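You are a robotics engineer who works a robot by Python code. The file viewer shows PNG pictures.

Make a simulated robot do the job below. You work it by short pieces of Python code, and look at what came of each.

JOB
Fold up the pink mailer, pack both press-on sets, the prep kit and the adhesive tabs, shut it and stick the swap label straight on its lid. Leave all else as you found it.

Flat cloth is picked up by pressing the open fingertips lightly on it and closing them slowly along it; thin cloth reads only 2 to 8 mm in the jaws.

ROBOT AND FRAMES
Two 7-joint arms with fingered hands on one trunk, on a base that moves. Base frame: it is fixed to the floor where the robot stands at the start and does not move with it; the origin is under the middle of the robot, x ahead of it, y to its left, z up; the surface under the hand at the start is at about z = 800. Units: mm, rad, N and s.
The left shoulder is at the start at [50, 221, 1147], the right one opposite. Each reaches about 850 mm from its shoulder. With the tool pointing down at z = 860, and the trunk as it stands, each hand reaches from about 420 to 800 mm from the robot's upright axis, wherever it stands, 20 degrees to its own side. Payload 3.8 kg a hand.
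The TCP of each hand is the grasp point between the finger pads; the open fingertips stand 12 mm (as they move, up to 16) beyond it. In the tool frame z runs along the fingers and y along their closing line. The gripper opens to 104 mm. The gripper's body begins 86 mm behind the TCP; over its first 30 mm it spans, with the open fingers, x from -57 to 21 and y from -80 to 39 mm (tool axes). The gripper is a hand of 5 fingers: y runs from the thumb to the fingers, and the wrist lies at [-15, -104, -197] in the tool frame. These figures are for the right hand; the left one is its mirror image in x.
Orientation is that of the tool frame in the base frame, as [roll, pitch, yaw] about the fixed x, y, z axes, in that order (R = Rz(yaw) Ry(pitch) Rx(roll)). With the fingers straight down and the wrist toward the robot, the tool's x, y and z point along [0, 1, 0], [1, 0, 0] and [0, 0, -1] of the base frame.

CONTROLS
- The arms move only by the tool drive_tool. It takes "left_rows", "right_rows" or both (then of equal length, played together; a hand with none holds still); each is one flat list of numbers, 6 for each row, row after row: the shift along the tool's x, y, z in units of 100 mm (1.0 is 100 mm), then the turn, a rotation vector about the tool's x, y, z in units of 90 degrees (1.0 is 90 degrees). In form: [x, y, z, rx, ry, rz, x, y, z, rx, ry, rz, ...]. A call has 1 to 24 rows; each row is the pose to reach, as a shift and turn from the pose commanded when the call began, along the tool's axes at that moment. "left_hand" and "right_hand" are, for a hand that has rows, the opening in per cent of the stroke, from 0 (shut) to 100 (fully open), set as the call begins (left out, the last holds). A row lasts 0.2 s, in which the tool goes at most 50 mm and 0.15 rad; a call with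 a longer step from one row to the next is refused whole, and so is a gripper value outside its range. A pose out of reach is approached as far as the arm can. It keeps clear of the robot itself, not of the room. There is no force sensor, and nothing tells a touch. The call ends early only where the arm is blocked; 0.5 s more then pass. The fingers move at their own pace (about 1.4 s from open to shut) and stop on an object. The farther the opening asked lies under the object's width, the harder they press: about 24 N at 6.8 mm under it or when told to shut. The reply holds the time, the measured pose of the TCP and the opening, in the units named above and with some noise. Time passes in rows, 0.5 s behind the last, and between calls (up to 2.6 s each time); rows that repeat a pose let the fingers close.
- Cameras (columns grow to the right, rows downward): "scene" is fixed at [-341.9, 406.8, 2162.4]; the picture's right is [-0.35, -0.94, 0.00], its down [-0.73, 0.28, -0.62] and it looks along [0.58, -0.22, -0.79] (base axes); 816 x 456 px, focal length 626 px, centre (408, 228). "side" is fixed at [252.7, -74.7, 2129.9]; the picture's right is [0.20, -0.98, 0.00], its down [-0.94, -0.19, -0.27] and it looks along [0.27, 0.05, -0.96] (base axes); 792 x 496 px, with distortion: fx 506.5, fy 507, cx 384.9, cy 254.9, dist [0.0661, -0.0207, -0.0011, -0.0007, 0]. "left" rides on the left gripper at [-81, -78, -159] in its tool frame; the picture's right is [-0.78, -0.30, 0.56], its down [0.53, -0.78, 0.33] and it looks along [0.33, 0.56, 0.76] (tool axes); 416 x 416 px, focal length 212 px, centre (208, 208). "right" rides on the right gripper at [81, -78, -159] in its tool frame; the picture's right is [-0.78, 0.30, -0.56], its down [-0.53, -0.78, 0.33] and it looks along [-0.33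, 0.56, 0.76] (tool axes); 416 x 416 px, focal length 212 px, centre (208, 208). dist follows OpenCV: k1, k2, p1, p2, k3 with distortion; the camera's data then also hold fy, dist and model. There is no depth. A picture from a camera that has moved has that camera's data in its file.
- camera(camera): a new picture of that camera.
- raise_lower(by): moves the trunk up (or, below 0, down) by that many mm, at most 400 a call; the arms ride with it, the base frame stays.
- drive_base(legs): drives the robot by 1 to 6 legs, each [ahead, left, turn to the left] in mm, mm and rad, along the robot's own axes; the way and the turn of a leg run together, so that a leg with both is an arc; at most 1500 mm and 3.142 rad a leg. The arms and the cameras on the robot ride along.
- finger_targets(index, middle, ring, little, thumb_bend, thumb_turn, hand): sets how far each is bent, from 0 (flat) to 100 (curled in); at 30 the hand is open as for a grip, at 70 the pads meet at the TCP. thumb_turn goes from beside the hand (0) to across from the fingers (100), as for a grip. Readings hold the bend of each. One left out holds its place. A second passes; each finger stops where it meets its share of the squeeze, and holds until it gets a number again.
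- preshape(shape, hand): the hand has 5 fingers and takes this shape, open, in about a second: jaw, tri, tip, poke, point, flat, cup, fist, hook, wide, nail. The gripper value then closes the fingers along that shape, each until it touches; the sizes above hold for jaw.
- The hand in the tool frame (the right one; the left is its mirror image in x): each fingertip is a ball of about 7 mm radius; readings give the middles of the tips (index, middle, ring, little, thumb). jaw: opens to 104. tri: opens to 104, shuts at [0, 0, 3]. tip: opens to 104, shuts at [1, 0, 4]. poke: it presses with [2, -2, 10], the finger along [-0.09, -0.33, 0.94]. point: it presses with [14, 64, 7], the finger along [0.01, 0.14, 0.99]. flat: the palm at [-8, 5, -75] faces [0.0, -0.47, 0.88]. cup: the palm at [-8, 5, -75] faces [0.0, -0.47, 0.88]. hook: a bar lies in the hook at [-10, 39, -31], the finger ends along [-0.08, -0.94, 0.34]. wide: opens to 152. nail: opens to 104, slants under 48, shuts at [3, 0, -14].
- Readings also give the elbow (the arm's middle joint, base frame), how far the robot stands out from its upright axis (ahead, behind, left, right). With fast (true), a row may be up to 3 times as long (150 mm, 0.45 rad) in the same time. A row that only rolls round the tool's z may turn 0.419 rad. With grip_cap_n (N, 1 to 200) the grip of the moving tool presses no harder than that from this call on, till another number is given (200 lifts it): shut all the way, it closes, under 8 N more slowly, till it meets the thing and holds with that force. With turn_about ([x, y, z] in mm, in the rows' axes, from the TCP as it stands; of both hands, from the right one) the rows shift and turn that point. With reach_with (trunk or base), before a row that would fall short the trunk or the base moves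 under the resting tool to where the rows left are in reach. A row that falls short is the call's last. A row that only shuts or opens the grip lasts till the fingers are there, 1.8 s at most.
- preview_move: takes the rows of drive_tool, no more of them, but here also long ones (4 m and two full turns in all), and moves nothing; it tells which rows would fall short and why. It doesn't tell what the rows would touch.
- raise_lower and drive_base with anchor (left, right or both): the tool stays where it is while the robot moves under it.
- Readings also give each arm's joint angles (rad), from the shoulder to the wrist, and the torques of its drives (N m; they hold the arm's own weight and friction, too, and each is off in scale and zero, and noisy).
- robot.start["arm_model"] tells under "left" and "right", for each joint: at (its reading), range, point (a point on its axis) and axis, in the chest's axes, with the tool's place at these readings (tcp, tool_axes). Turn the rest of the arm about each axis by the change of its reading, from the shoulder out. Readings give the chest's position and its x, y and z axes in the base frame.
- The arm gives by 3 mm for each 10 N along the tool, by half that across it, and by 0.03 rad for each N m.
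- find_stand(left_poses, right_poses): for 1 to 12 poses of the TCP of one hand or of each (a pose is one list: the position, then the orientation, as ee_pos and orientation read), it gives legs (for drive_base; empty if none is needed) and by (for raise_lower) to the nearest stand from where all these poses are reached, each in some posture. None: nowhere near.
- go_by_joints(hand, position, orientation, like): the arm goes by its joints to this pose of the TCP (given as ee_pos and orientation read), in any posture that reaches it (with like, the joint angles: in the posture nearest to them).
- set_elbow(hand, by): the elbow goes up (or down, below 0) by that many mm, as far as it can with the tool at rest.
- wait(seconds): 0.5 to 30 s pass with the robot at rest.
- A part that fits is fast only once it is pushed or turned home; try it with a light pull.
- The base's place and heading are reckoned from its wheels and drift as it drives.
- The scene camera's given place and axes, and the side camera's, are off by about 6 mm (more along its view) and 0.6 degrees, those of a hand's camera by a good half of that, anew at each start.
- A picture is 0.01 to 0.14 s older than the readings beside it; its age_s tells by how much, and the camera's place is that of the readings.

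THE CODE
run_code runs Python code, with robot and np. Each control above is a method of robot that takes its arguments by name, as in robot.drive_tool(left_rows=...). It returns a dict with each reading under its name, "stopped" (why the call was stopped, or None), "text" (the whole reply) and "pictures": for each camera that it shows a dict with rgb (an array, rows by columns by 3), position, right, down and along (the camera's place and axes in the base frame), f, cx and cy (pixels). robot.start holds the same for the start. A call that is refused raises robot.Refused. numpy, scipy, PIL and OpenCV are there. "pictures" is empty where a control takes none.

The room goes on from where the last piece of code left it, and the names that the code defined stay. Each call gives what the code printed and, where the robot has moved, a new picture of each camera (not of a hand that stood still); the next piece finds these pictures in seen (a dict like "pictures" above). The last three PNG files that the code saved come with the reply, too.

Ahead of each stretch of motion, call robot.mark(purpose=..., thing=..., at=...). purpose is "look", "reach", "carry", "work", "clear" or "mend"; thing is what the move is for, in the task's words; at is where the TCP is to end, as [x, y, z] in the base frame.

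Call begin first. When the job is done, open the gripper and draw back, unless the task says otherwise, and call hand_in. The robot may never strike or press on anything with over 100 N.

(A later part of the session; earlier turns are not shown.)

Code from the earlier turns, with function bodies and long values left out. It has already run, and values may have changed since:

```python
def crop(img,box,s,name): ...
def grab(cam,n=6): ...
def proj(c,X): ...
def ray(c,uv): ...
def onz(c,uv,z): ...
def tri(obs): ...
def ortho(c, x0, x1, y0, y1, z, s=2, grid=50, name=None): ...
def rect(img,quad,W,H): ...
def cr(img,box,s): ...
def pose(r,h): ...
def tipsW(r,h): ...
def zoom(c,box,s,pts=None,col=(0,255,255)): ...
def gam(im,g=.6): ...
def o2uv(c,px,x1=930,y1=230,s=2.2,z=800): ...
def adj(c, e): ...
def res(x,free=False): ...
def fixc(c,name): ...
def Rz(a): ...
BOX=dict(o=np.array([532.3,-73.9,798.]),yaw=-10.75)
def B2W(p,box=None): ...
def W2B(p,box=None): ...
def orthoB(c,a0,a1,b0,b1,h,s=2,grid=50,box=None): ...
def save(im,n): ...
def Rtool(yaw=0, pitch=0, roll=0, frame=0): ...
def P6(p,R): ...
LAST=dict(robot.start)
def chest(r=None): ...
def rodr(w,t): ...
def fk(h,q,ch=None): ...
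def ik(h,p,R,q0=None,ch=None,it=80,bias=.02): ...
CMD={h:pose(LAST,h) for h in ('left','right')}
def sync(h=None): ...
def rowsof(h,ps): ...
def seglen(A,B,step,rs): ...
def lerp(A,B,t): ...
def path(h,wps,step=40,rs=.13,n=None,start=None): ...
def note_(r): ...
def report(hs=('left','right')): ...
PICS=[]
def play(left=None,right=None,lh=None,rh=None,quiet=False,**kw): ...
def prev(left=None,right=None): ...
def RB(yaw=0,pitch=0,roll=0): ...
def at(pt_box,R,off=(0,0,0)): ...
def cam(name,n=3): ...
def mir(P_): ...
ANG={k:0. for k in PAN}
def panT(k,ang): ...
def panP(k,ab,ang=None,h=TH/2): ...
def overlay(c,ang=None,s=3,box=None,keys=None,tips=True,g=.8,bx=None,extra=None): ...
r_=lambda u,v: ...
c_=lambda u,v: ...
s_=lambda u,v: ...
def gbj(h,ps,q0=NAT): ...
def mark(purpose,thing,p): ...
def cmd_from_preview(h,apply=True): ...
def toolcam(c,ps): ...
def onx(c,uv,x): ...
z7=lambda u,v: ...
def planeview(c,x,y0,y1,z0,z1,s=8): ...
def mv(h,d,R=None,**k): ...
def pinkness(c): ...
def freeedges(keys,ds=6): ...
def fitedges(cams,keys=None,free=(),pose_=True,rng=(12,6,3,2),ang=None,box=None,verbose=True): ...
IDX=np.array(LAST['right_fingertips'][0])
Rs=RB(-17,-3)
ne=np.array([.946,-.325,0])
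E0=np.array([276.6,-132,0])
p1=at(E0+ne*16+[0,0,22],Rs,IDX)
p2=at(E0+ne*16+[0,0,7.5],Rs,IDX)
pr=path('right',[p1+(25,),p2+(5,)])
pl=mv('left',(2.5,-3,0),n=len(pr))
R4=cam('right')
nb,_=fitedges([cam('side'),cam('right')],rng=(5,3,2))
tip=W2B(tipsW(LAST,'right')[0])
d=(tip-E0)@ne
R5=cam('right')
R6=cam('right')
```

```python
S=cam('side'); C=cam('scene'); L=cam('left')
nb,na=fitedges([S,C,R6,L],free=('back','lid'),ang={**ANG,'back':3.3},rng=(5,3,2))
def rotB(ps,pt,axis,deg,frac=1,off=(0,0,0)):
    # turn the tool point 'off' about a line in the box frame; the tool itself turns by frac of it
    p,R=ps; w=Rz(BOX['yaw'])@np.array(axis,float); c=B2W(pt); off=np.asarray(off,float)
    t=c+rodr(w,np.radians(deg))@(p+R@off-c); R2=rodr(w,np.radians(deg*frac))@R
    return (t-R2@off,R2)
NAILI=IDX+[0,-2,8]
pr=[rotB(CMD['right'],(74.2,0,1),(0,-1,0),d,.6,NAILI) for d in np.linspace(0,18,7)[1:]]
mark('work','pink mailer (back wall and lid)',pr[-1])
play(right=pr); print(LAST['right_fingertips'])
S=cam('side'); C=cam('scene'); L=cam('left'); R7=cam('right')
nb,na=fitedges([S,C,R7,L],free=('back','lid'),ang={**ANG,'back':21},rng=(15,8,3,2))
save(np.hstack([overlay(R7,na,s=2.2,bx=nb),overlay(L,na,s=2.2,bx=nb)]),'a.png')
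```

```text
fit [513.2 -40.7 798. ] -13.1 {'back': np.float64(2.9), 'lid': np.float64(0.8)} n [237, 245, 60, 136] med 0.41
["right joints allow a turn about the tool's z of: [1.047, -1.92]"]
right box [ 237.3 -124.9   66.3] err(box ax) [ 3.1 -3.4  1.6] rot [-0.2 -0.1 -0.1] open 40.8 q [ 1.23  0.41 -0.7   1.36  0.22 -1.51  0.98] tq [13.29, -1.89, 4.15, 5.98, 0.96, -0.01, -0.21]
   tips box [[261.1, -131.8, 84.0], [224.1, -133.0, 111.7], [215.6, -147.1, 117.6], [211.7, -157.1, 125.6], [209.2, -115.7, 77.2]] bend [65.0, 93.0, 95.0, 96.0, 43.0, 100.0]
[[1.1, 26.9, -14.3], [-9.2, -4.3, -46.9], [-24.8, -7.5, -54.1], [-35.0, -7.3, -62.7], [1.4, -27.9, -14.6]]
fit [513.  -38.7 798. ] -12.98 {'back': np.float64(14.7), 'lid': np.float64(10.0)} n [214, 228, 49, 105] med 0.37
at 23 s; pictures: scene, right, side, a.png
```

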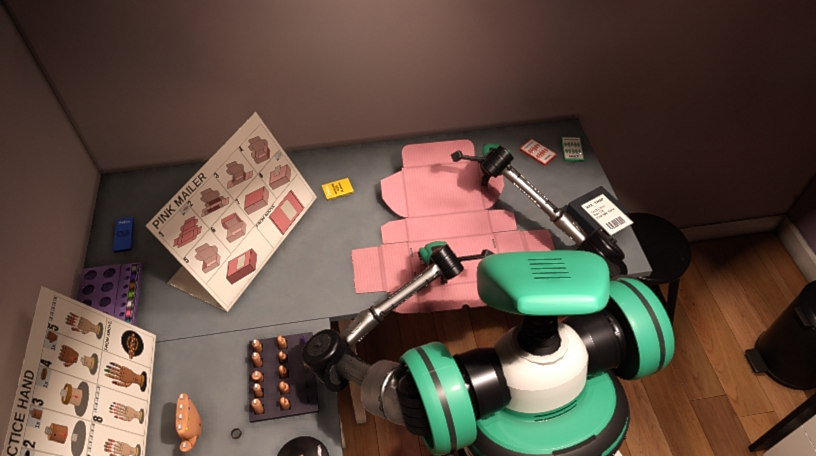

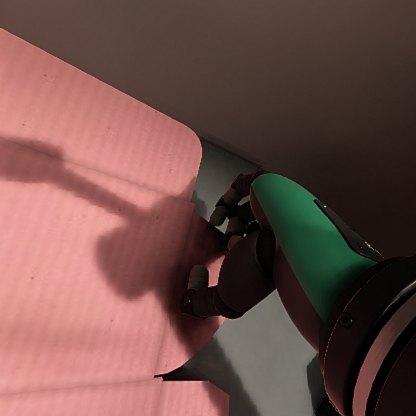

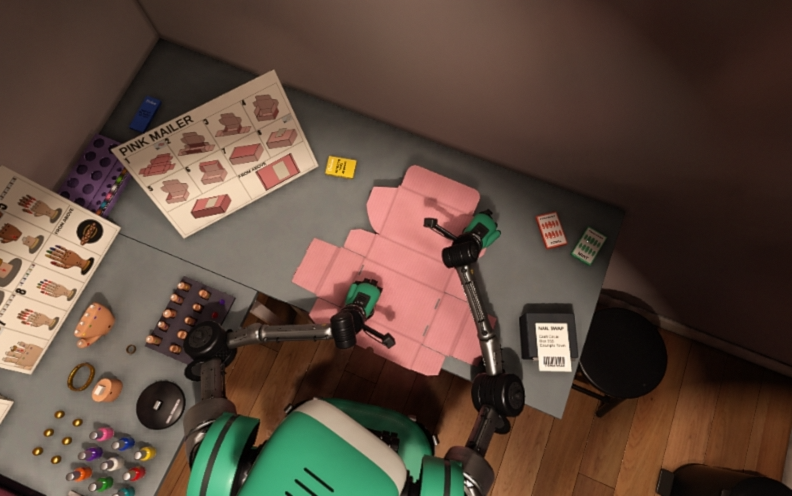

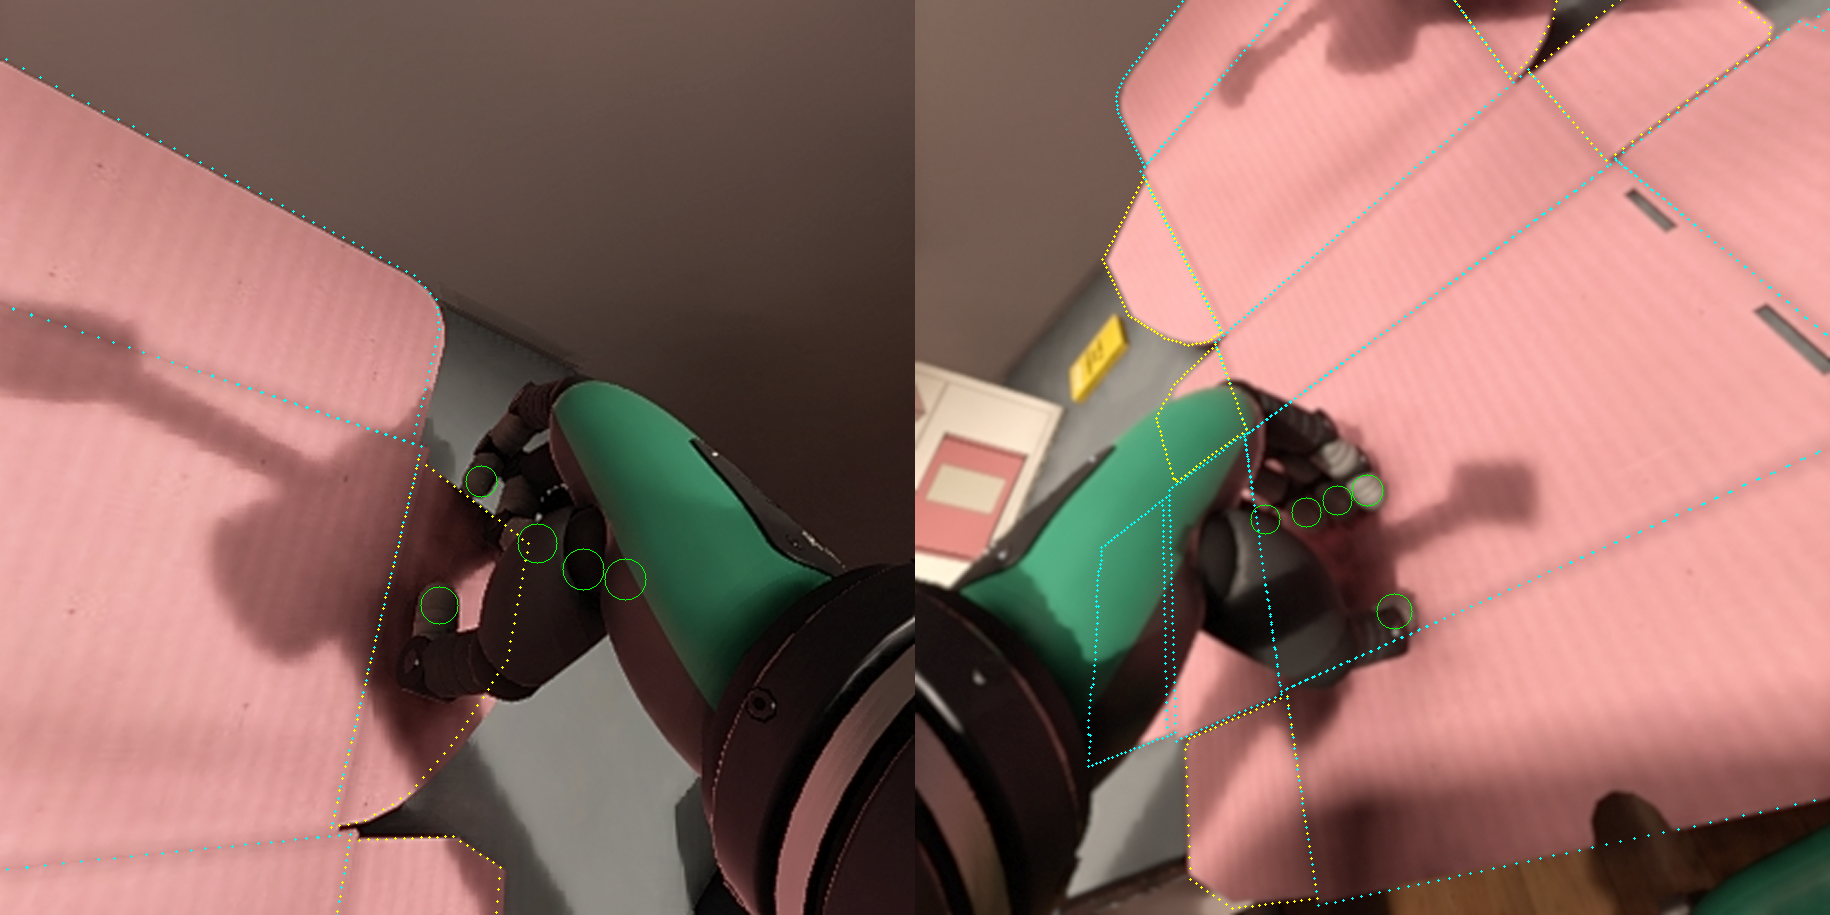

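```python
BOX.update(nb); ANG.update(na)
def arcpath(h,pt,axis,deg,n,frac,off,dr=0,dax=0):
    ps=CMD[h]; w=Rz(BOX['yaw'])@np.array(axis,float); c=B2W(pt); off=np.asarray(off,float); out=[]
    for s in np.linspace(0,1,n+1)[1:]:
        p,R=rotB(ps,pt,axis,deg*s,frac,off); v=p+R@off-c; v-=w*(v@w); out.append((p+v/np.linalg.norm(v)*dr*s+w*dax*s,R))
    return out
pr=arcpath('right',(74.2,0,1),(0,-1,0),21,7,.7,NAILI,dr=-4)
mark('work','pink mailer (back wall and lid)',pr[-1])
play(right=pr); print(LAST['right_fingertips'])
S=cam('side'); C=cam('scene'); L=cam('left'); R7=cam('right')
nb,na=fitedges([S,C,R7,L],free=('back','lid','flR'),ang={**ANG,'back':31,'lid':17},rng=(20,10,5,3,2))
save(np.hstack([overlay(R7,na,s=2.2,bx=nb),overlay(L,na,s=2.2,bx=nb)]),'a.png')
```

```text
["right joints allow a turn about the tool's z of: [0.873, -3.142]"]
right box [ 198.3 -125.9  120.4] err(box ax) [-0.6 -2.6  2.1] rot [-0.1 -0.2 -0.2] open 40.1 q [ 1.13  0.54 -0.72  1.76  0.08 -1.57  1.14] tq [13.35, 1.92, 7.35, 3.66, -0.92, 0.6, -0.01]
   tips box [[216.8, -132.8, 143.6], [173.9, -134.1, 160.9], [164.2, -148.2, 164.4], [158.4, -158.2, 171.1], [168.4, -116.7, 123.7]] bend [65.0, 93.0, 95.0, 96.0, 43.0, 100.0]
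[[1.1, 26.9, -14.3], [-9.2, -4.3, -46.9], [-24.8, -7.5, -54.1], [-35.0, -7.3, -62.7], [1.4, -27.9, -14.6]]
fit [511.7 -40.1 798. ] -13.53 {'back': np.float64(0.8), 'lid': np.float64(44.6), 'flR': np.float64(-17.7)} n [214, 163, 15, 62] med 0.32
at 25 s; pictures: scene, right, side, a.png
```

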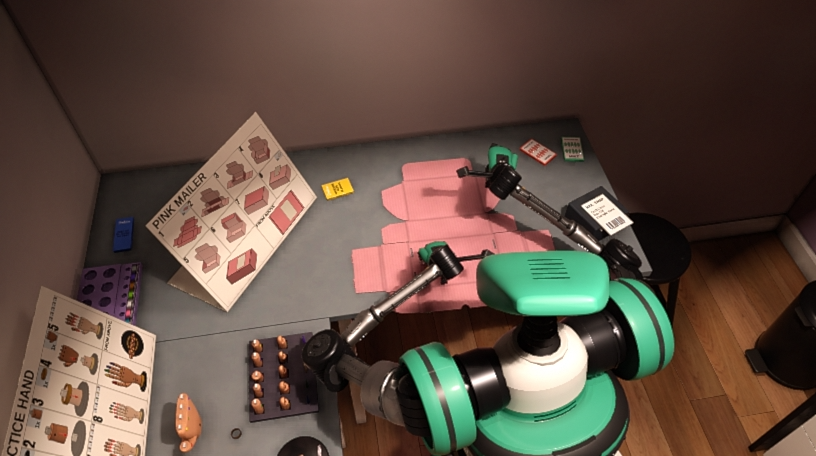

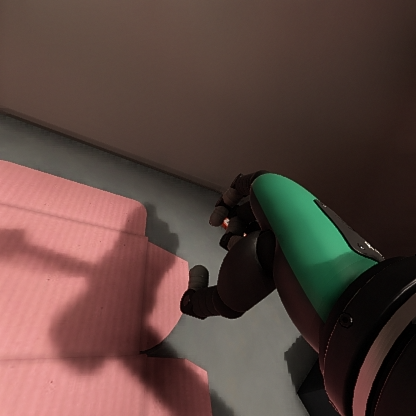

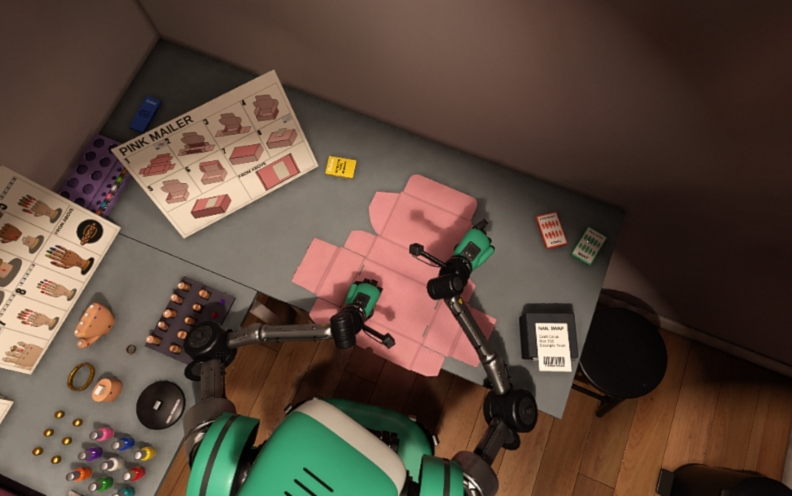

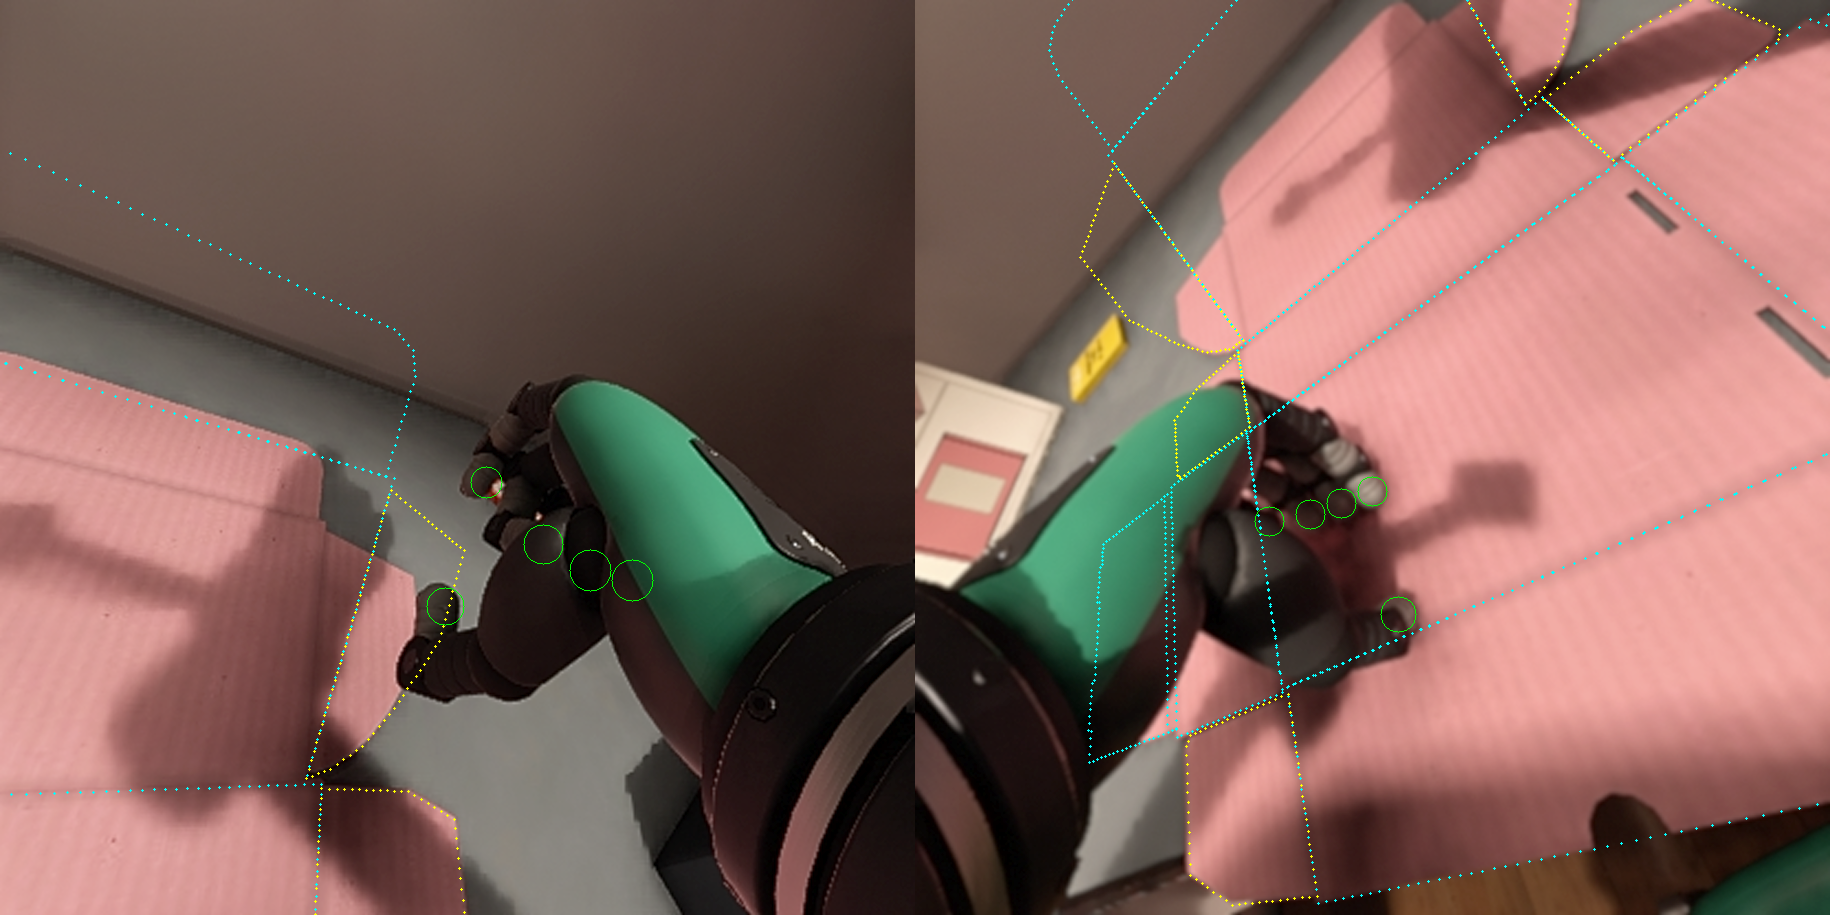

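```python
nb,na=fitedges([S,C,R7,L],free=('back','lid','flR','tuck'),ang={**ANG,'back':2,'lid':0},rng=(12,6,3,2))
print(panP('flR',[(276,-132)],na))
save(np.hstack([overlay(R7,na,s=2.2,bx=nb),overlay(L,na,s=2.2,bx=nb)]),'a.png')
print([ (list(p.keys()), [v['age_s'] for v in p.values()]) for p in PICS[-2:]])
```

```text
fit [511.8 -40.  798. ] -13.4 {'back': np.float64(0.6), 'lid': np.float64(2.4), 'flR': np.float64(1.9), 'tuck': np.float64(-0.7)} n [246, 252, 75, 147] med 0.32
[[ 275.77653842 -131.98618682    9.17123532]]
[]
at 25 s; pictures: a.png
```

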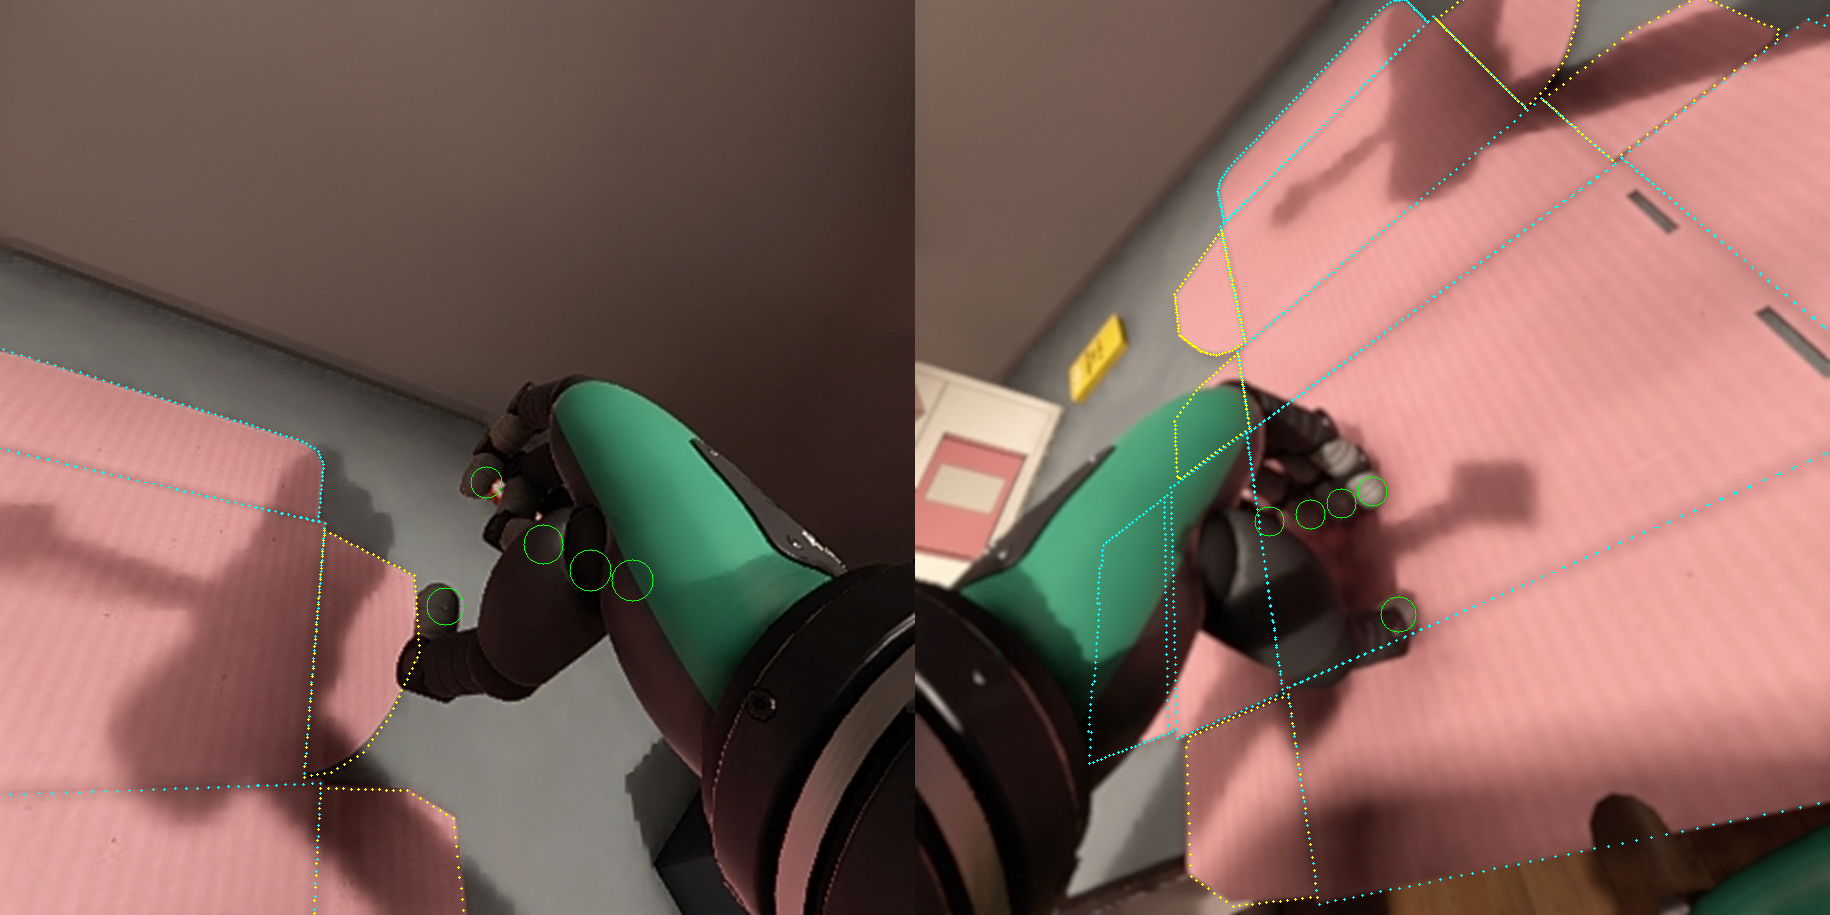

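```python
BOX.update(nb); ANG.update(na)
Rs=RB(-15,-8); E0=np.array([275.3,-135,0]); IDX=np.array([1.3,26.7,-14.3])
p0=at(E0+ne*22+[0,0,45],Rs,IDX); p1=at(E0+ne*20+[0,0,13],Rs,IDX); p2=at(E0+ne*14+[0,0,7],Rs,IDX); p3=at(E0+ne*1+[0,0,7.5],Rs,IDX)
mark('mend','pink mailer (lid flap)',p3)
pr=path('right',[p0+(35,),p1+(15,),p2+(5,),p3+(5,)]); prev(right=pr)
play(right=pr); print(LAST['right_fingertips'])
R5=cam('right'); save(overlay(R5,s=6,box=(150,150,290,330),g=.5),'a.png')
```

```text
every row is in reach
["right joints allow a turn about the tool's z of: [0.524, -1.222]"]
right box [ 249.7 -129.6   -2. ] err(box ax) [ 1.3 -0.4  0.9] rot [ 0.  -0.5 -0.1] open 42.1 q [ 1.31  0.3  -0.66  0.97  0.36 -1.45  0.81] tq [14.99, -0.28, 4.29, 4.34, 0.32, -0.31, -0.15]
   tips box [[279.3, -137.2, 8.0], [249.2, -139.2, 45.0], [243.0, -153.7, 52.5], [241.6, -163.9, 61.0], [225.2, -121.6, 16.2]] bend [63.0, 93.0, 95.0, 96.0, 43.0, 100.0]
[[0.4, 28.9, -13.9], [-9.2, -4.3, -46.9], [-24.8, -7.5, -54.1], [-35.0, -7.3, -62.7], [1.4, -27.9, -14.6]]
at 27 s; pictures: scene, right, side, a.png
```

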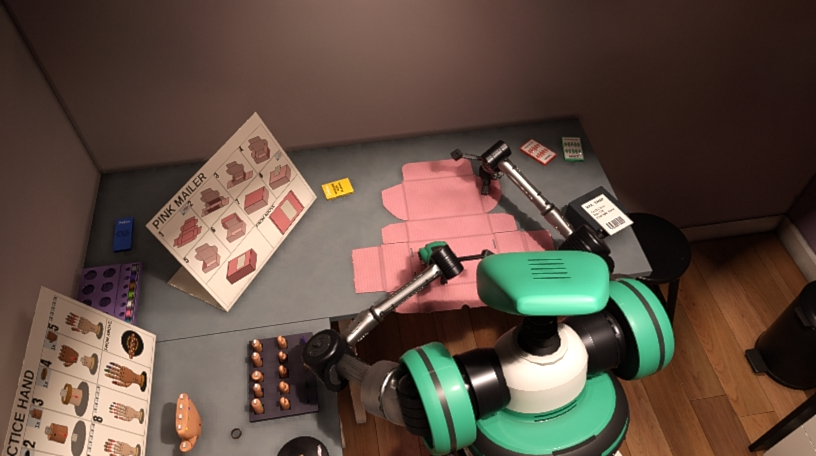

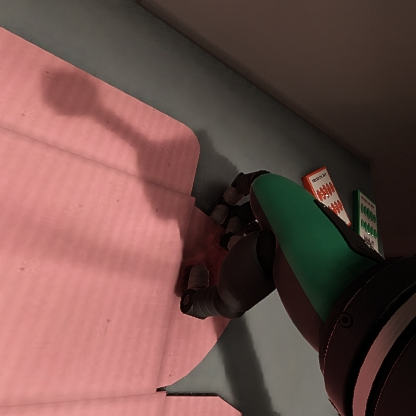

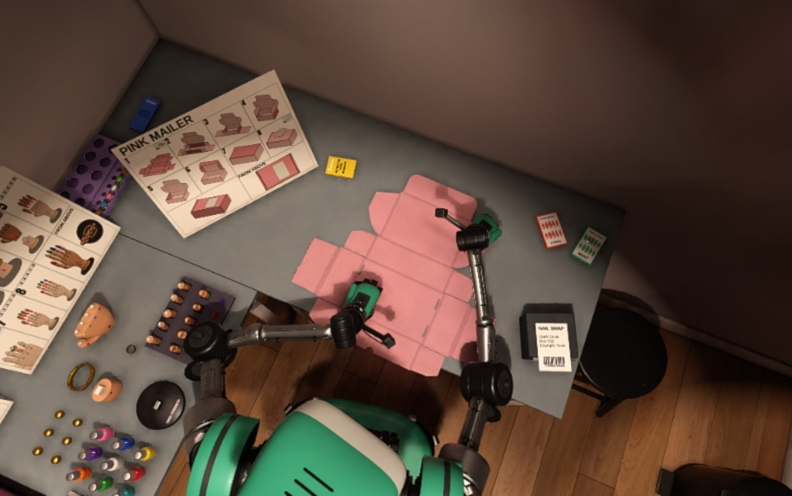

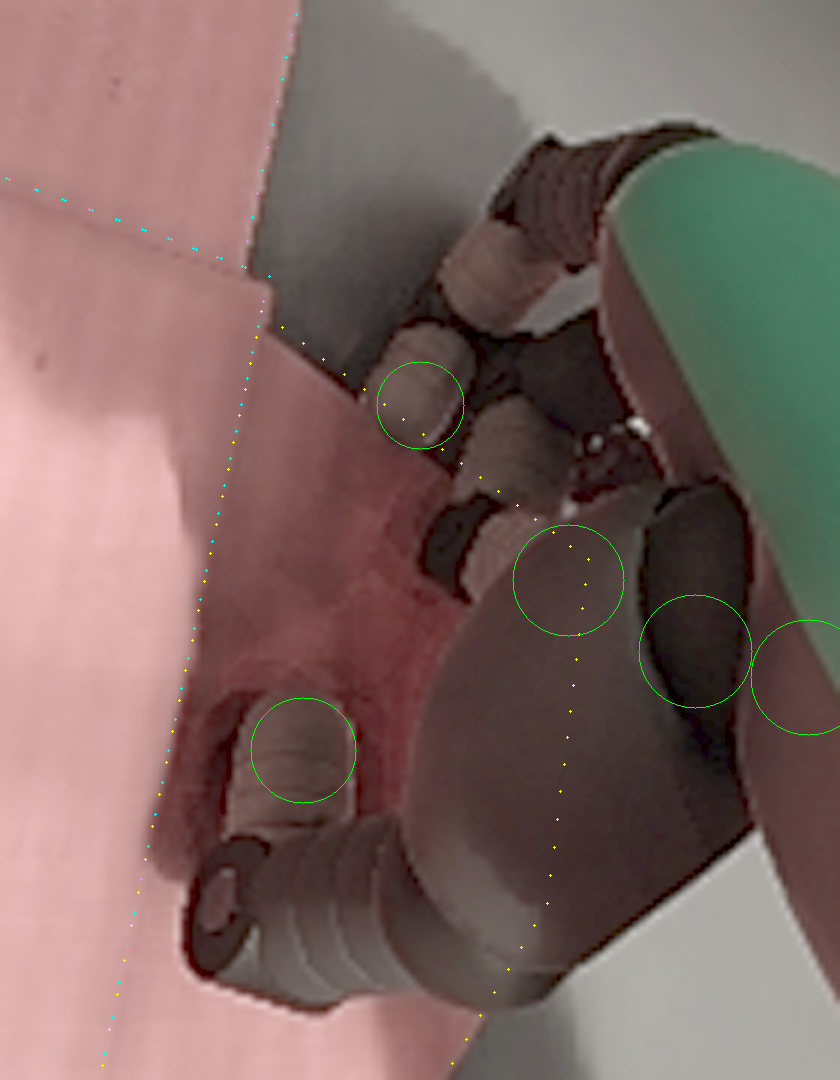

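```python
pr=arcpath('right',(74.2,0,1),(0,-1,0),26,10,0,IDX,dr=-12,dax=-1)
mark('work','pink mailer (back wall and lid)',pr[-1])
play(right=pr); print(LAST['right_fingertips'])
def look(free,guess={},rng=(15,8,4,2),cams=('side','scene','right','left'),show=('right','left'),upd=True,keys=None,s=2.2,pose_=True):
    global CS
    CS={c:cam(c) for c in cams}
    nb,na=fitedges(list(CS.values()),free=free,ang={**ANG,**guess},rng=rng,keys=keys,pose_=pose_)
    if upd: BOX.update(nb); ANG.update(na)
    if show: save(np.hstack([overlay(CS[c],na,s=s,bx=nb) for c in show]),'a.png')
    return nb,na
look(('back','lid','flR'),dict(back=19,lid=14))
save(overlay(CS['right'],s=6,box=(150,150,290,330),g=.5),'b.png')
```

```text
["right joints allow a turn about the tool's z of: [0.873, -1.571]"]
right box [ 218.3 -131.4   81. ] err(box ax) [ 3.8 -3.2  1.6] rot [ 0.1 -0.3 -0.4] open 41.2 q [ 1.34  0.37 -0.64  1.22  0.41 -1.7   0.84] tq [13.3, -3.31, 3.77, 5.43, 1.96, -0.83, -0.29]
   tips box [[247.1, -138.6, 91.4], [217.8, -141.0, 128.0], [211.5, -155.5, 135.5], [210.1, -165.8, 144.0], [193.9, -123.3, 99.2]] bend [64.0, 93.0, 95.0, 96.0, 43.0, 100.0]
[[0.8, 28.0, -14.3], [-9.2, -4.3, -46.9], [-24.8, -7.5, -54.1], [-35.0, -7.3, -62.7], [1.4, -27.9, -14.6]]
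fit [506.8 -36.8 798. ] -14.55 {'back': np.float64(9.7), 'lid': np.float64(23.5), 'flR': np.float64(14.2)} n [245, 238, 48, 87] med 0.36
at 30 s; pictures: scene, right, side, a.png, b.png
```

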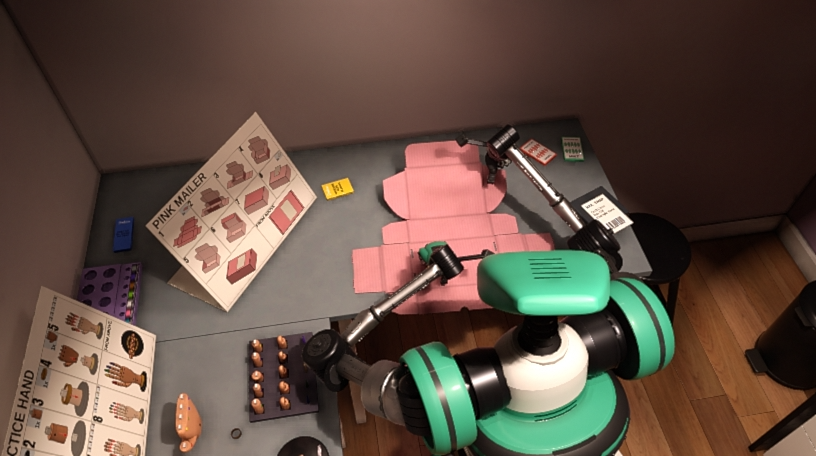

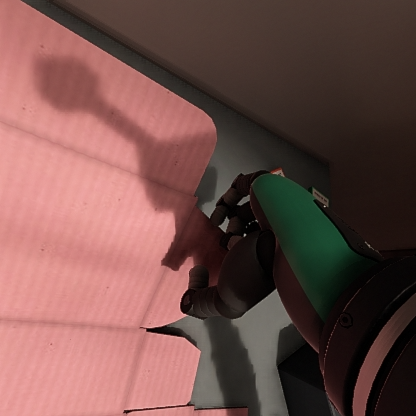

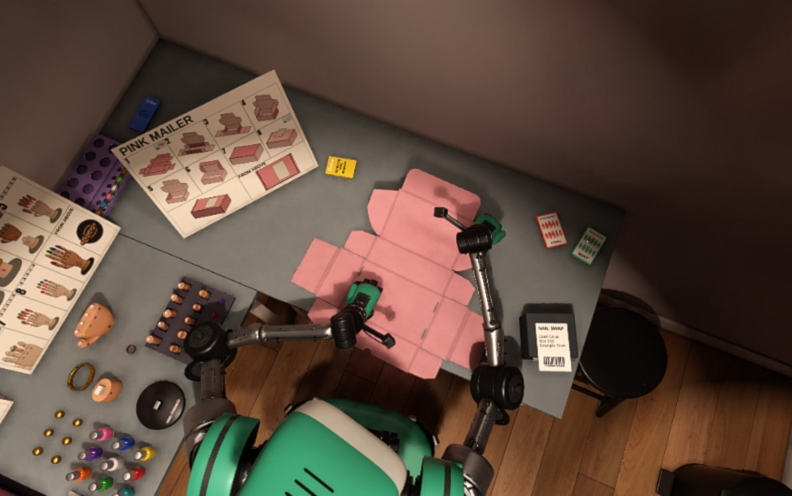

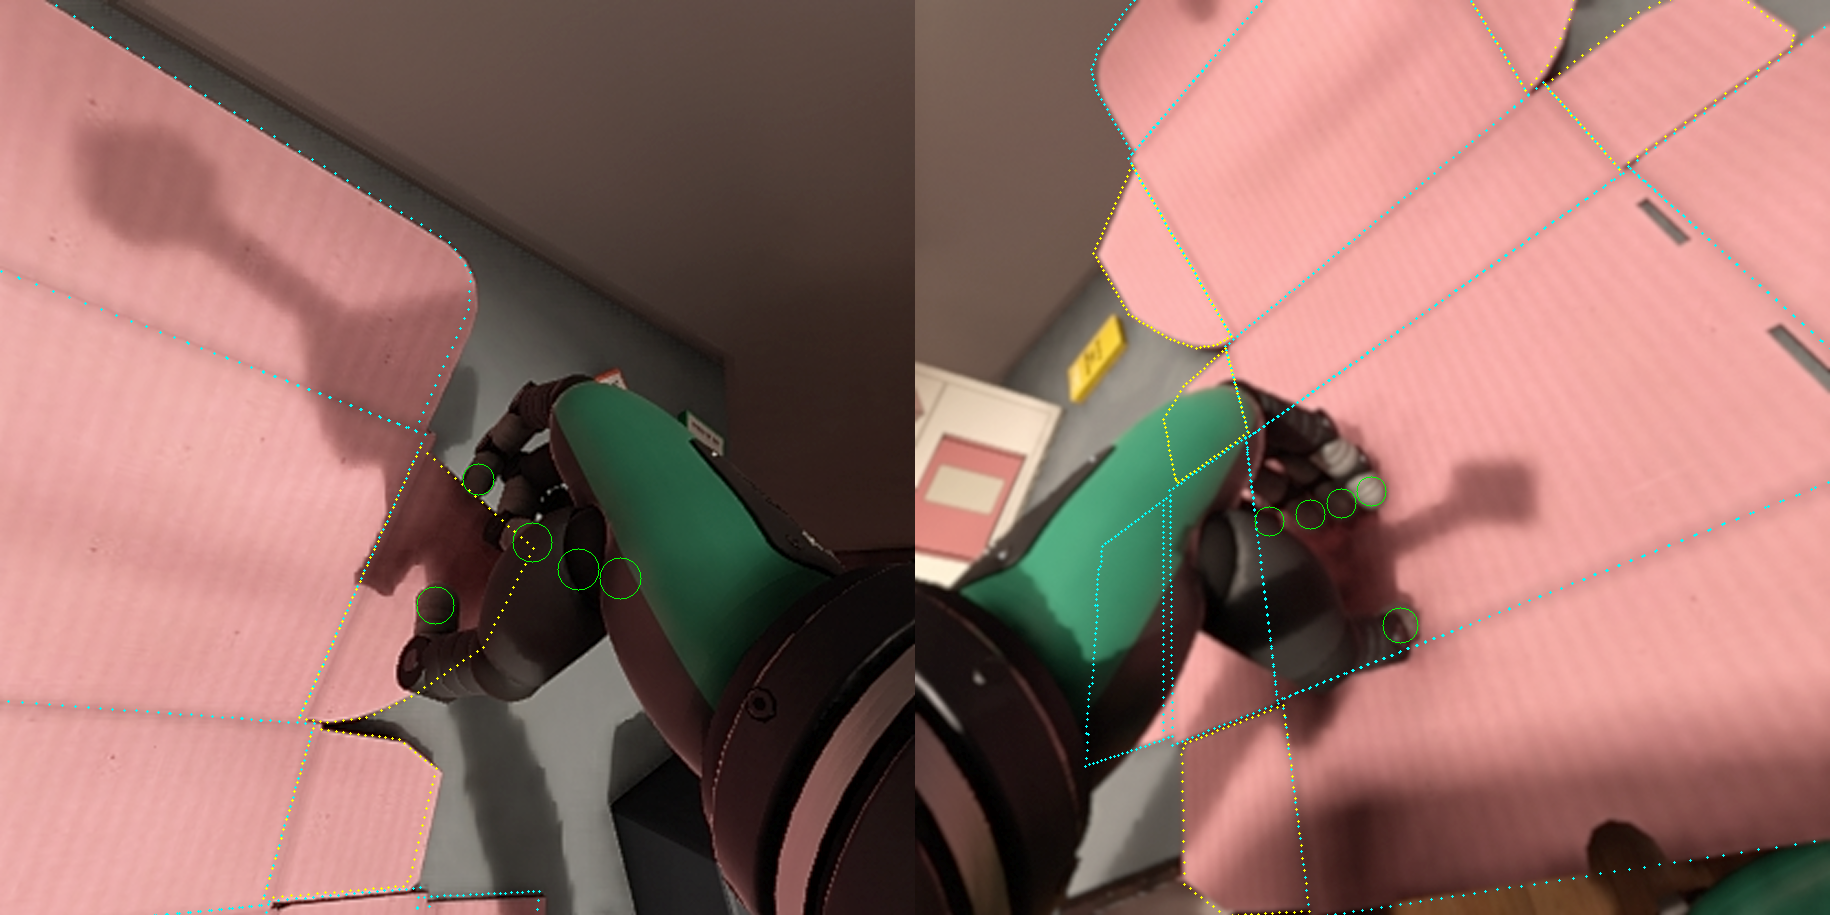

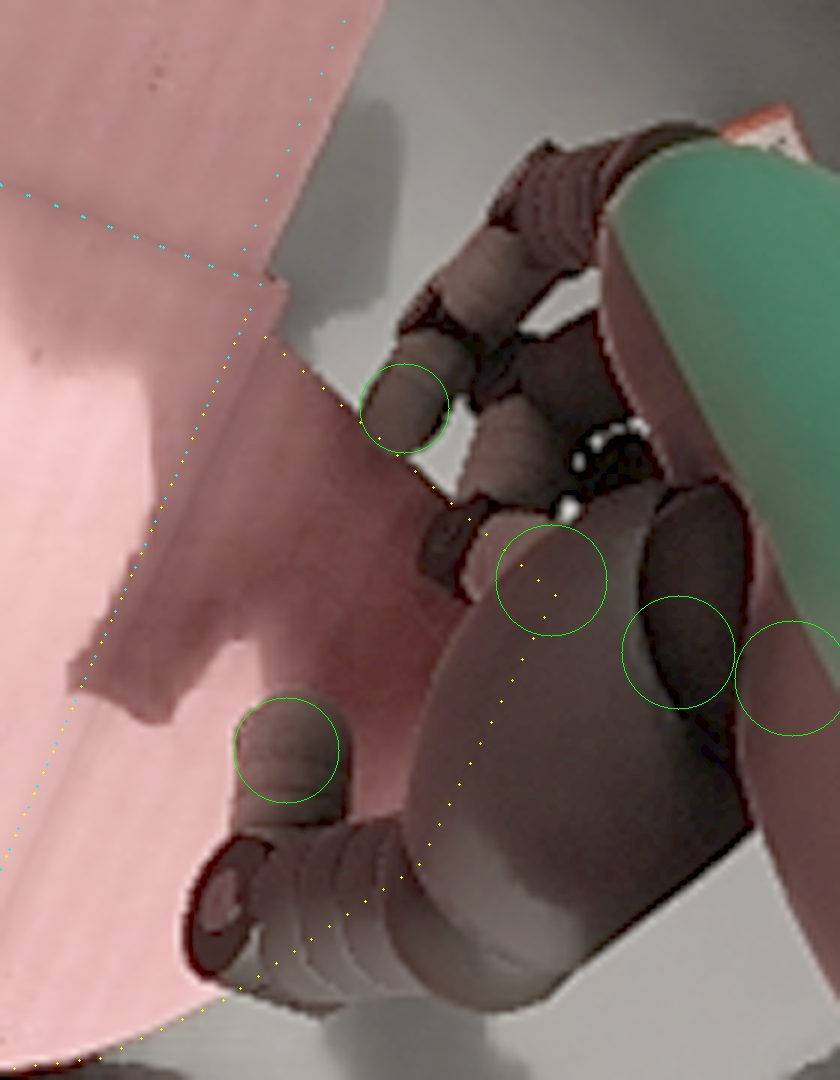

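```python
Rs=CMD['right'][1]
tip=W2B(CMD['right'][0]+Rs@IDX); print(tip)
pr=path('right',[at((266,-138,58),Rs,IDX)+(15,),at((292,-150,52),Rs,IDX)+(15,),at((290,-200,75),RB(10,0),IDX)+(30,)])
mark('clear','pink mailer (lid flap)',pr[-1])
play(right=pr)
look(('back','lid','flR','tuck'),dict(back=2,lid=6,flR=4),rng=(20,10,4,2))
print(panP('flR',[(263,-171.5),(211,-171.5),(176,-151)]).round(1))
```

```text
[ 250.64959334 -131.34221379   89.80876369]
["right joints allow a turn about the tool's z of: [1.396, -1.047]"]
right box [ 262.5 -206.6   59.7] err(box ax) [-1.4 -0.7 -1. ] rot [-0.2 -0.1 -0.1] open 39.7 q [ 1.21  0.58 -0.54  1.27  0.63 -1.36  0.33] tq [15.47, 2.7, 6.24, 4.43, -0.3, 0.65, -0.09]
   tips box [[288.5, -201.1, 73.9], [259.7, -216.2, 106.6], [259.2, -232.1, 113.9], [261.1, -242.1, 122.5], [234.7, -209.9, 74.2]] bend [65.0, 93.0, 95.0, 96.0, 43.0, 100.0]
fit [504.7 -39.  798. ] -14.9 {'back': np.float64(2.6), 'lid': np.float64(1.9), 'flR': np.float64(1.7), 'tuck': np.float64(-2.0)} n [291, 262, 82, 111] med 0.42
[[ 262.4 -171.5   15.1]
 [ 210.6 -171.5   11. ]
 [ 175.7 -151.     7.7]]
at 32 s; pictures: scene, right, side, a.png
```

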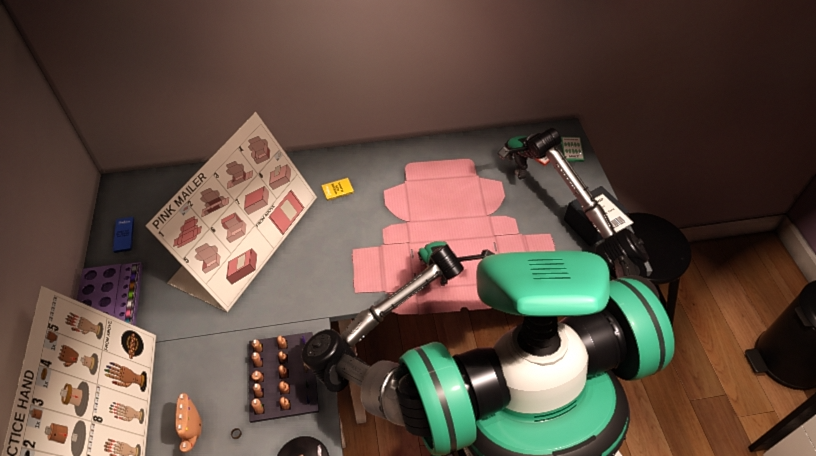

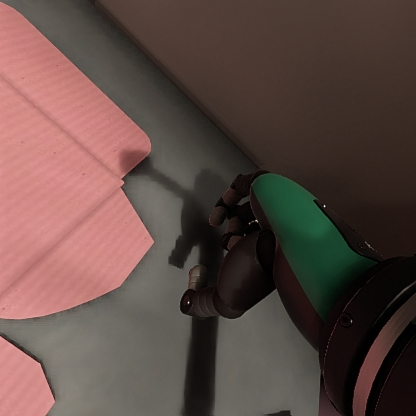

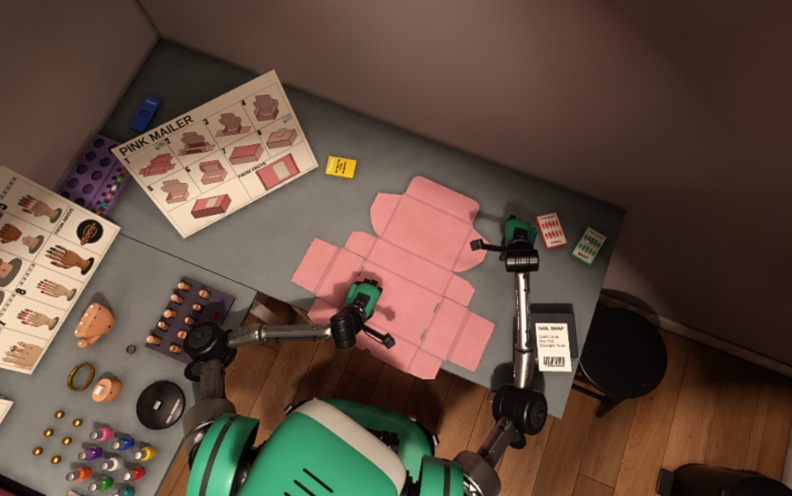

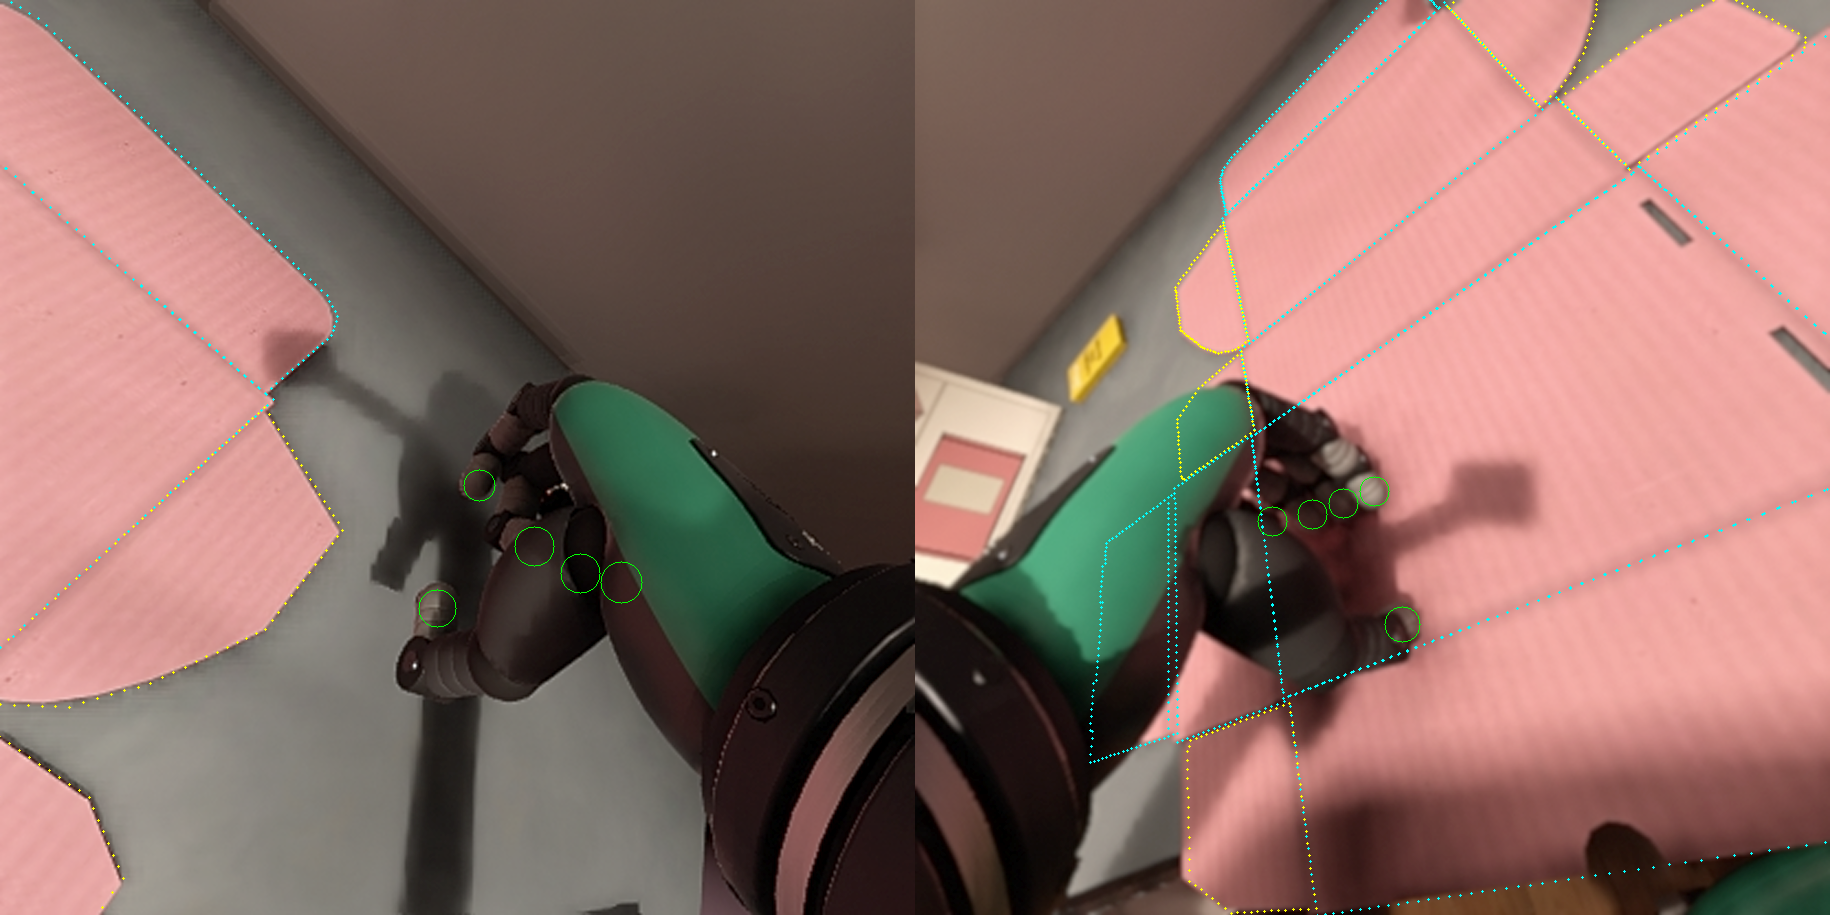

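```python
mark('clear','pink mailer (base)',B2W((-70,10,50)))
pl=path('left',[(CMD['left'][0]+[0,0,18],CMD['left'][1],12),at((-75,10,50),RB(-12),(0,0,0))+(35,)])
pr=path('right',[at((225,-270,62),RB(55))],n=len(pl))
prev(pl,pr)
play(pl,pr)
for h in ('left','right'):
    r=note_(robot.preshape(shape='flat',hand=h)); print(h,LAST[h+'_fingertips'],LAST[h+'_bend'],LAST[h+'_elbow'])
look(('back','lid','flR','tuck'),rng=(6,4,2))
```

```text
every row is in reach
["left joints allow a turn about the tool's z of: [3.84, -1.92]", "right joints allow a turn about the tool's z of: [2.793, -0.698]"]
left box [-74.8   9.4  49.8] err(box ax) [ 0.2 -0.6 -0.2] rot [-0.3 -0.   0. ] open 47.5 q [ 1.23  0.57 -1.13  2.25  0.7  -1.57  0.94] tq [11.47, 0.65, 4.98, 3.5, -0.73, 0.37, 0.36]
   tips box [[-46.7, -3.4, 45.4], [-42.4, 13.8, 47.5], [-38.1, 29.0, 49.9], [-33.8, 43.0, 61.5], [-105.1, 16.0, 47.0]] bend [52.0, 52.0, 52.0, 52.0, 50.0, 100.0]
right box [ 226.2 -269.6   60. ] err(box ax) [ 1.2  0.4 -2. ] rot [ 0.4  0.1 -0.2] open 39.7 q [ 1.17  0.76 -0.41  1.17  1.25 -1.43 -0.66] tq [13.68, 5.65, 6.81, 4.58, 0.57, 0.6, -0.02]
   tips box [[240.8, -247.4, 74.2], [231.4, -278.7, 106.8], [242.4, -290.3, 113.9], [250.9, -296.1, 122.4], [209.0, -291.7, 74.5]] bend [65.0, 93.0, 95.0, 96.0, 43.0, 100.0]
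left [[-12.2, 94.7, -21.5], [10.8, 103.6, -17.4], [32.0, 91.7, -18.1], [53.7, 73.3, -34.3], [-45.8, 52.9, -45.0]] [2.0, 2.0, 5.0, 4.0, 34.0, 20.0] [302.0, 356.5, 936.5]
right [[9.8, 91.7, -19.9], [-11.0, 98.7, -12.3], [-34.0, 87.7, -14.4], [-56.6, 68.4, -28.6], [50.4, 50.8, -46.0]] [4.0, 5.0, 8.0, 12.0, 34.0, 26.0] [268.6, -410.4, 959.0]
fit [505.3 -39.5 798. ] -14.9 {'back': np.float64(1.8), 'lid': np.float64(2.9), 'flR': np.float64(-1.4), 'tuck': np.float64(-1.4)} n [293, 261, 99, 201] med 0.37
at 36 s; pictures: scene, right, left, side, a.png
```

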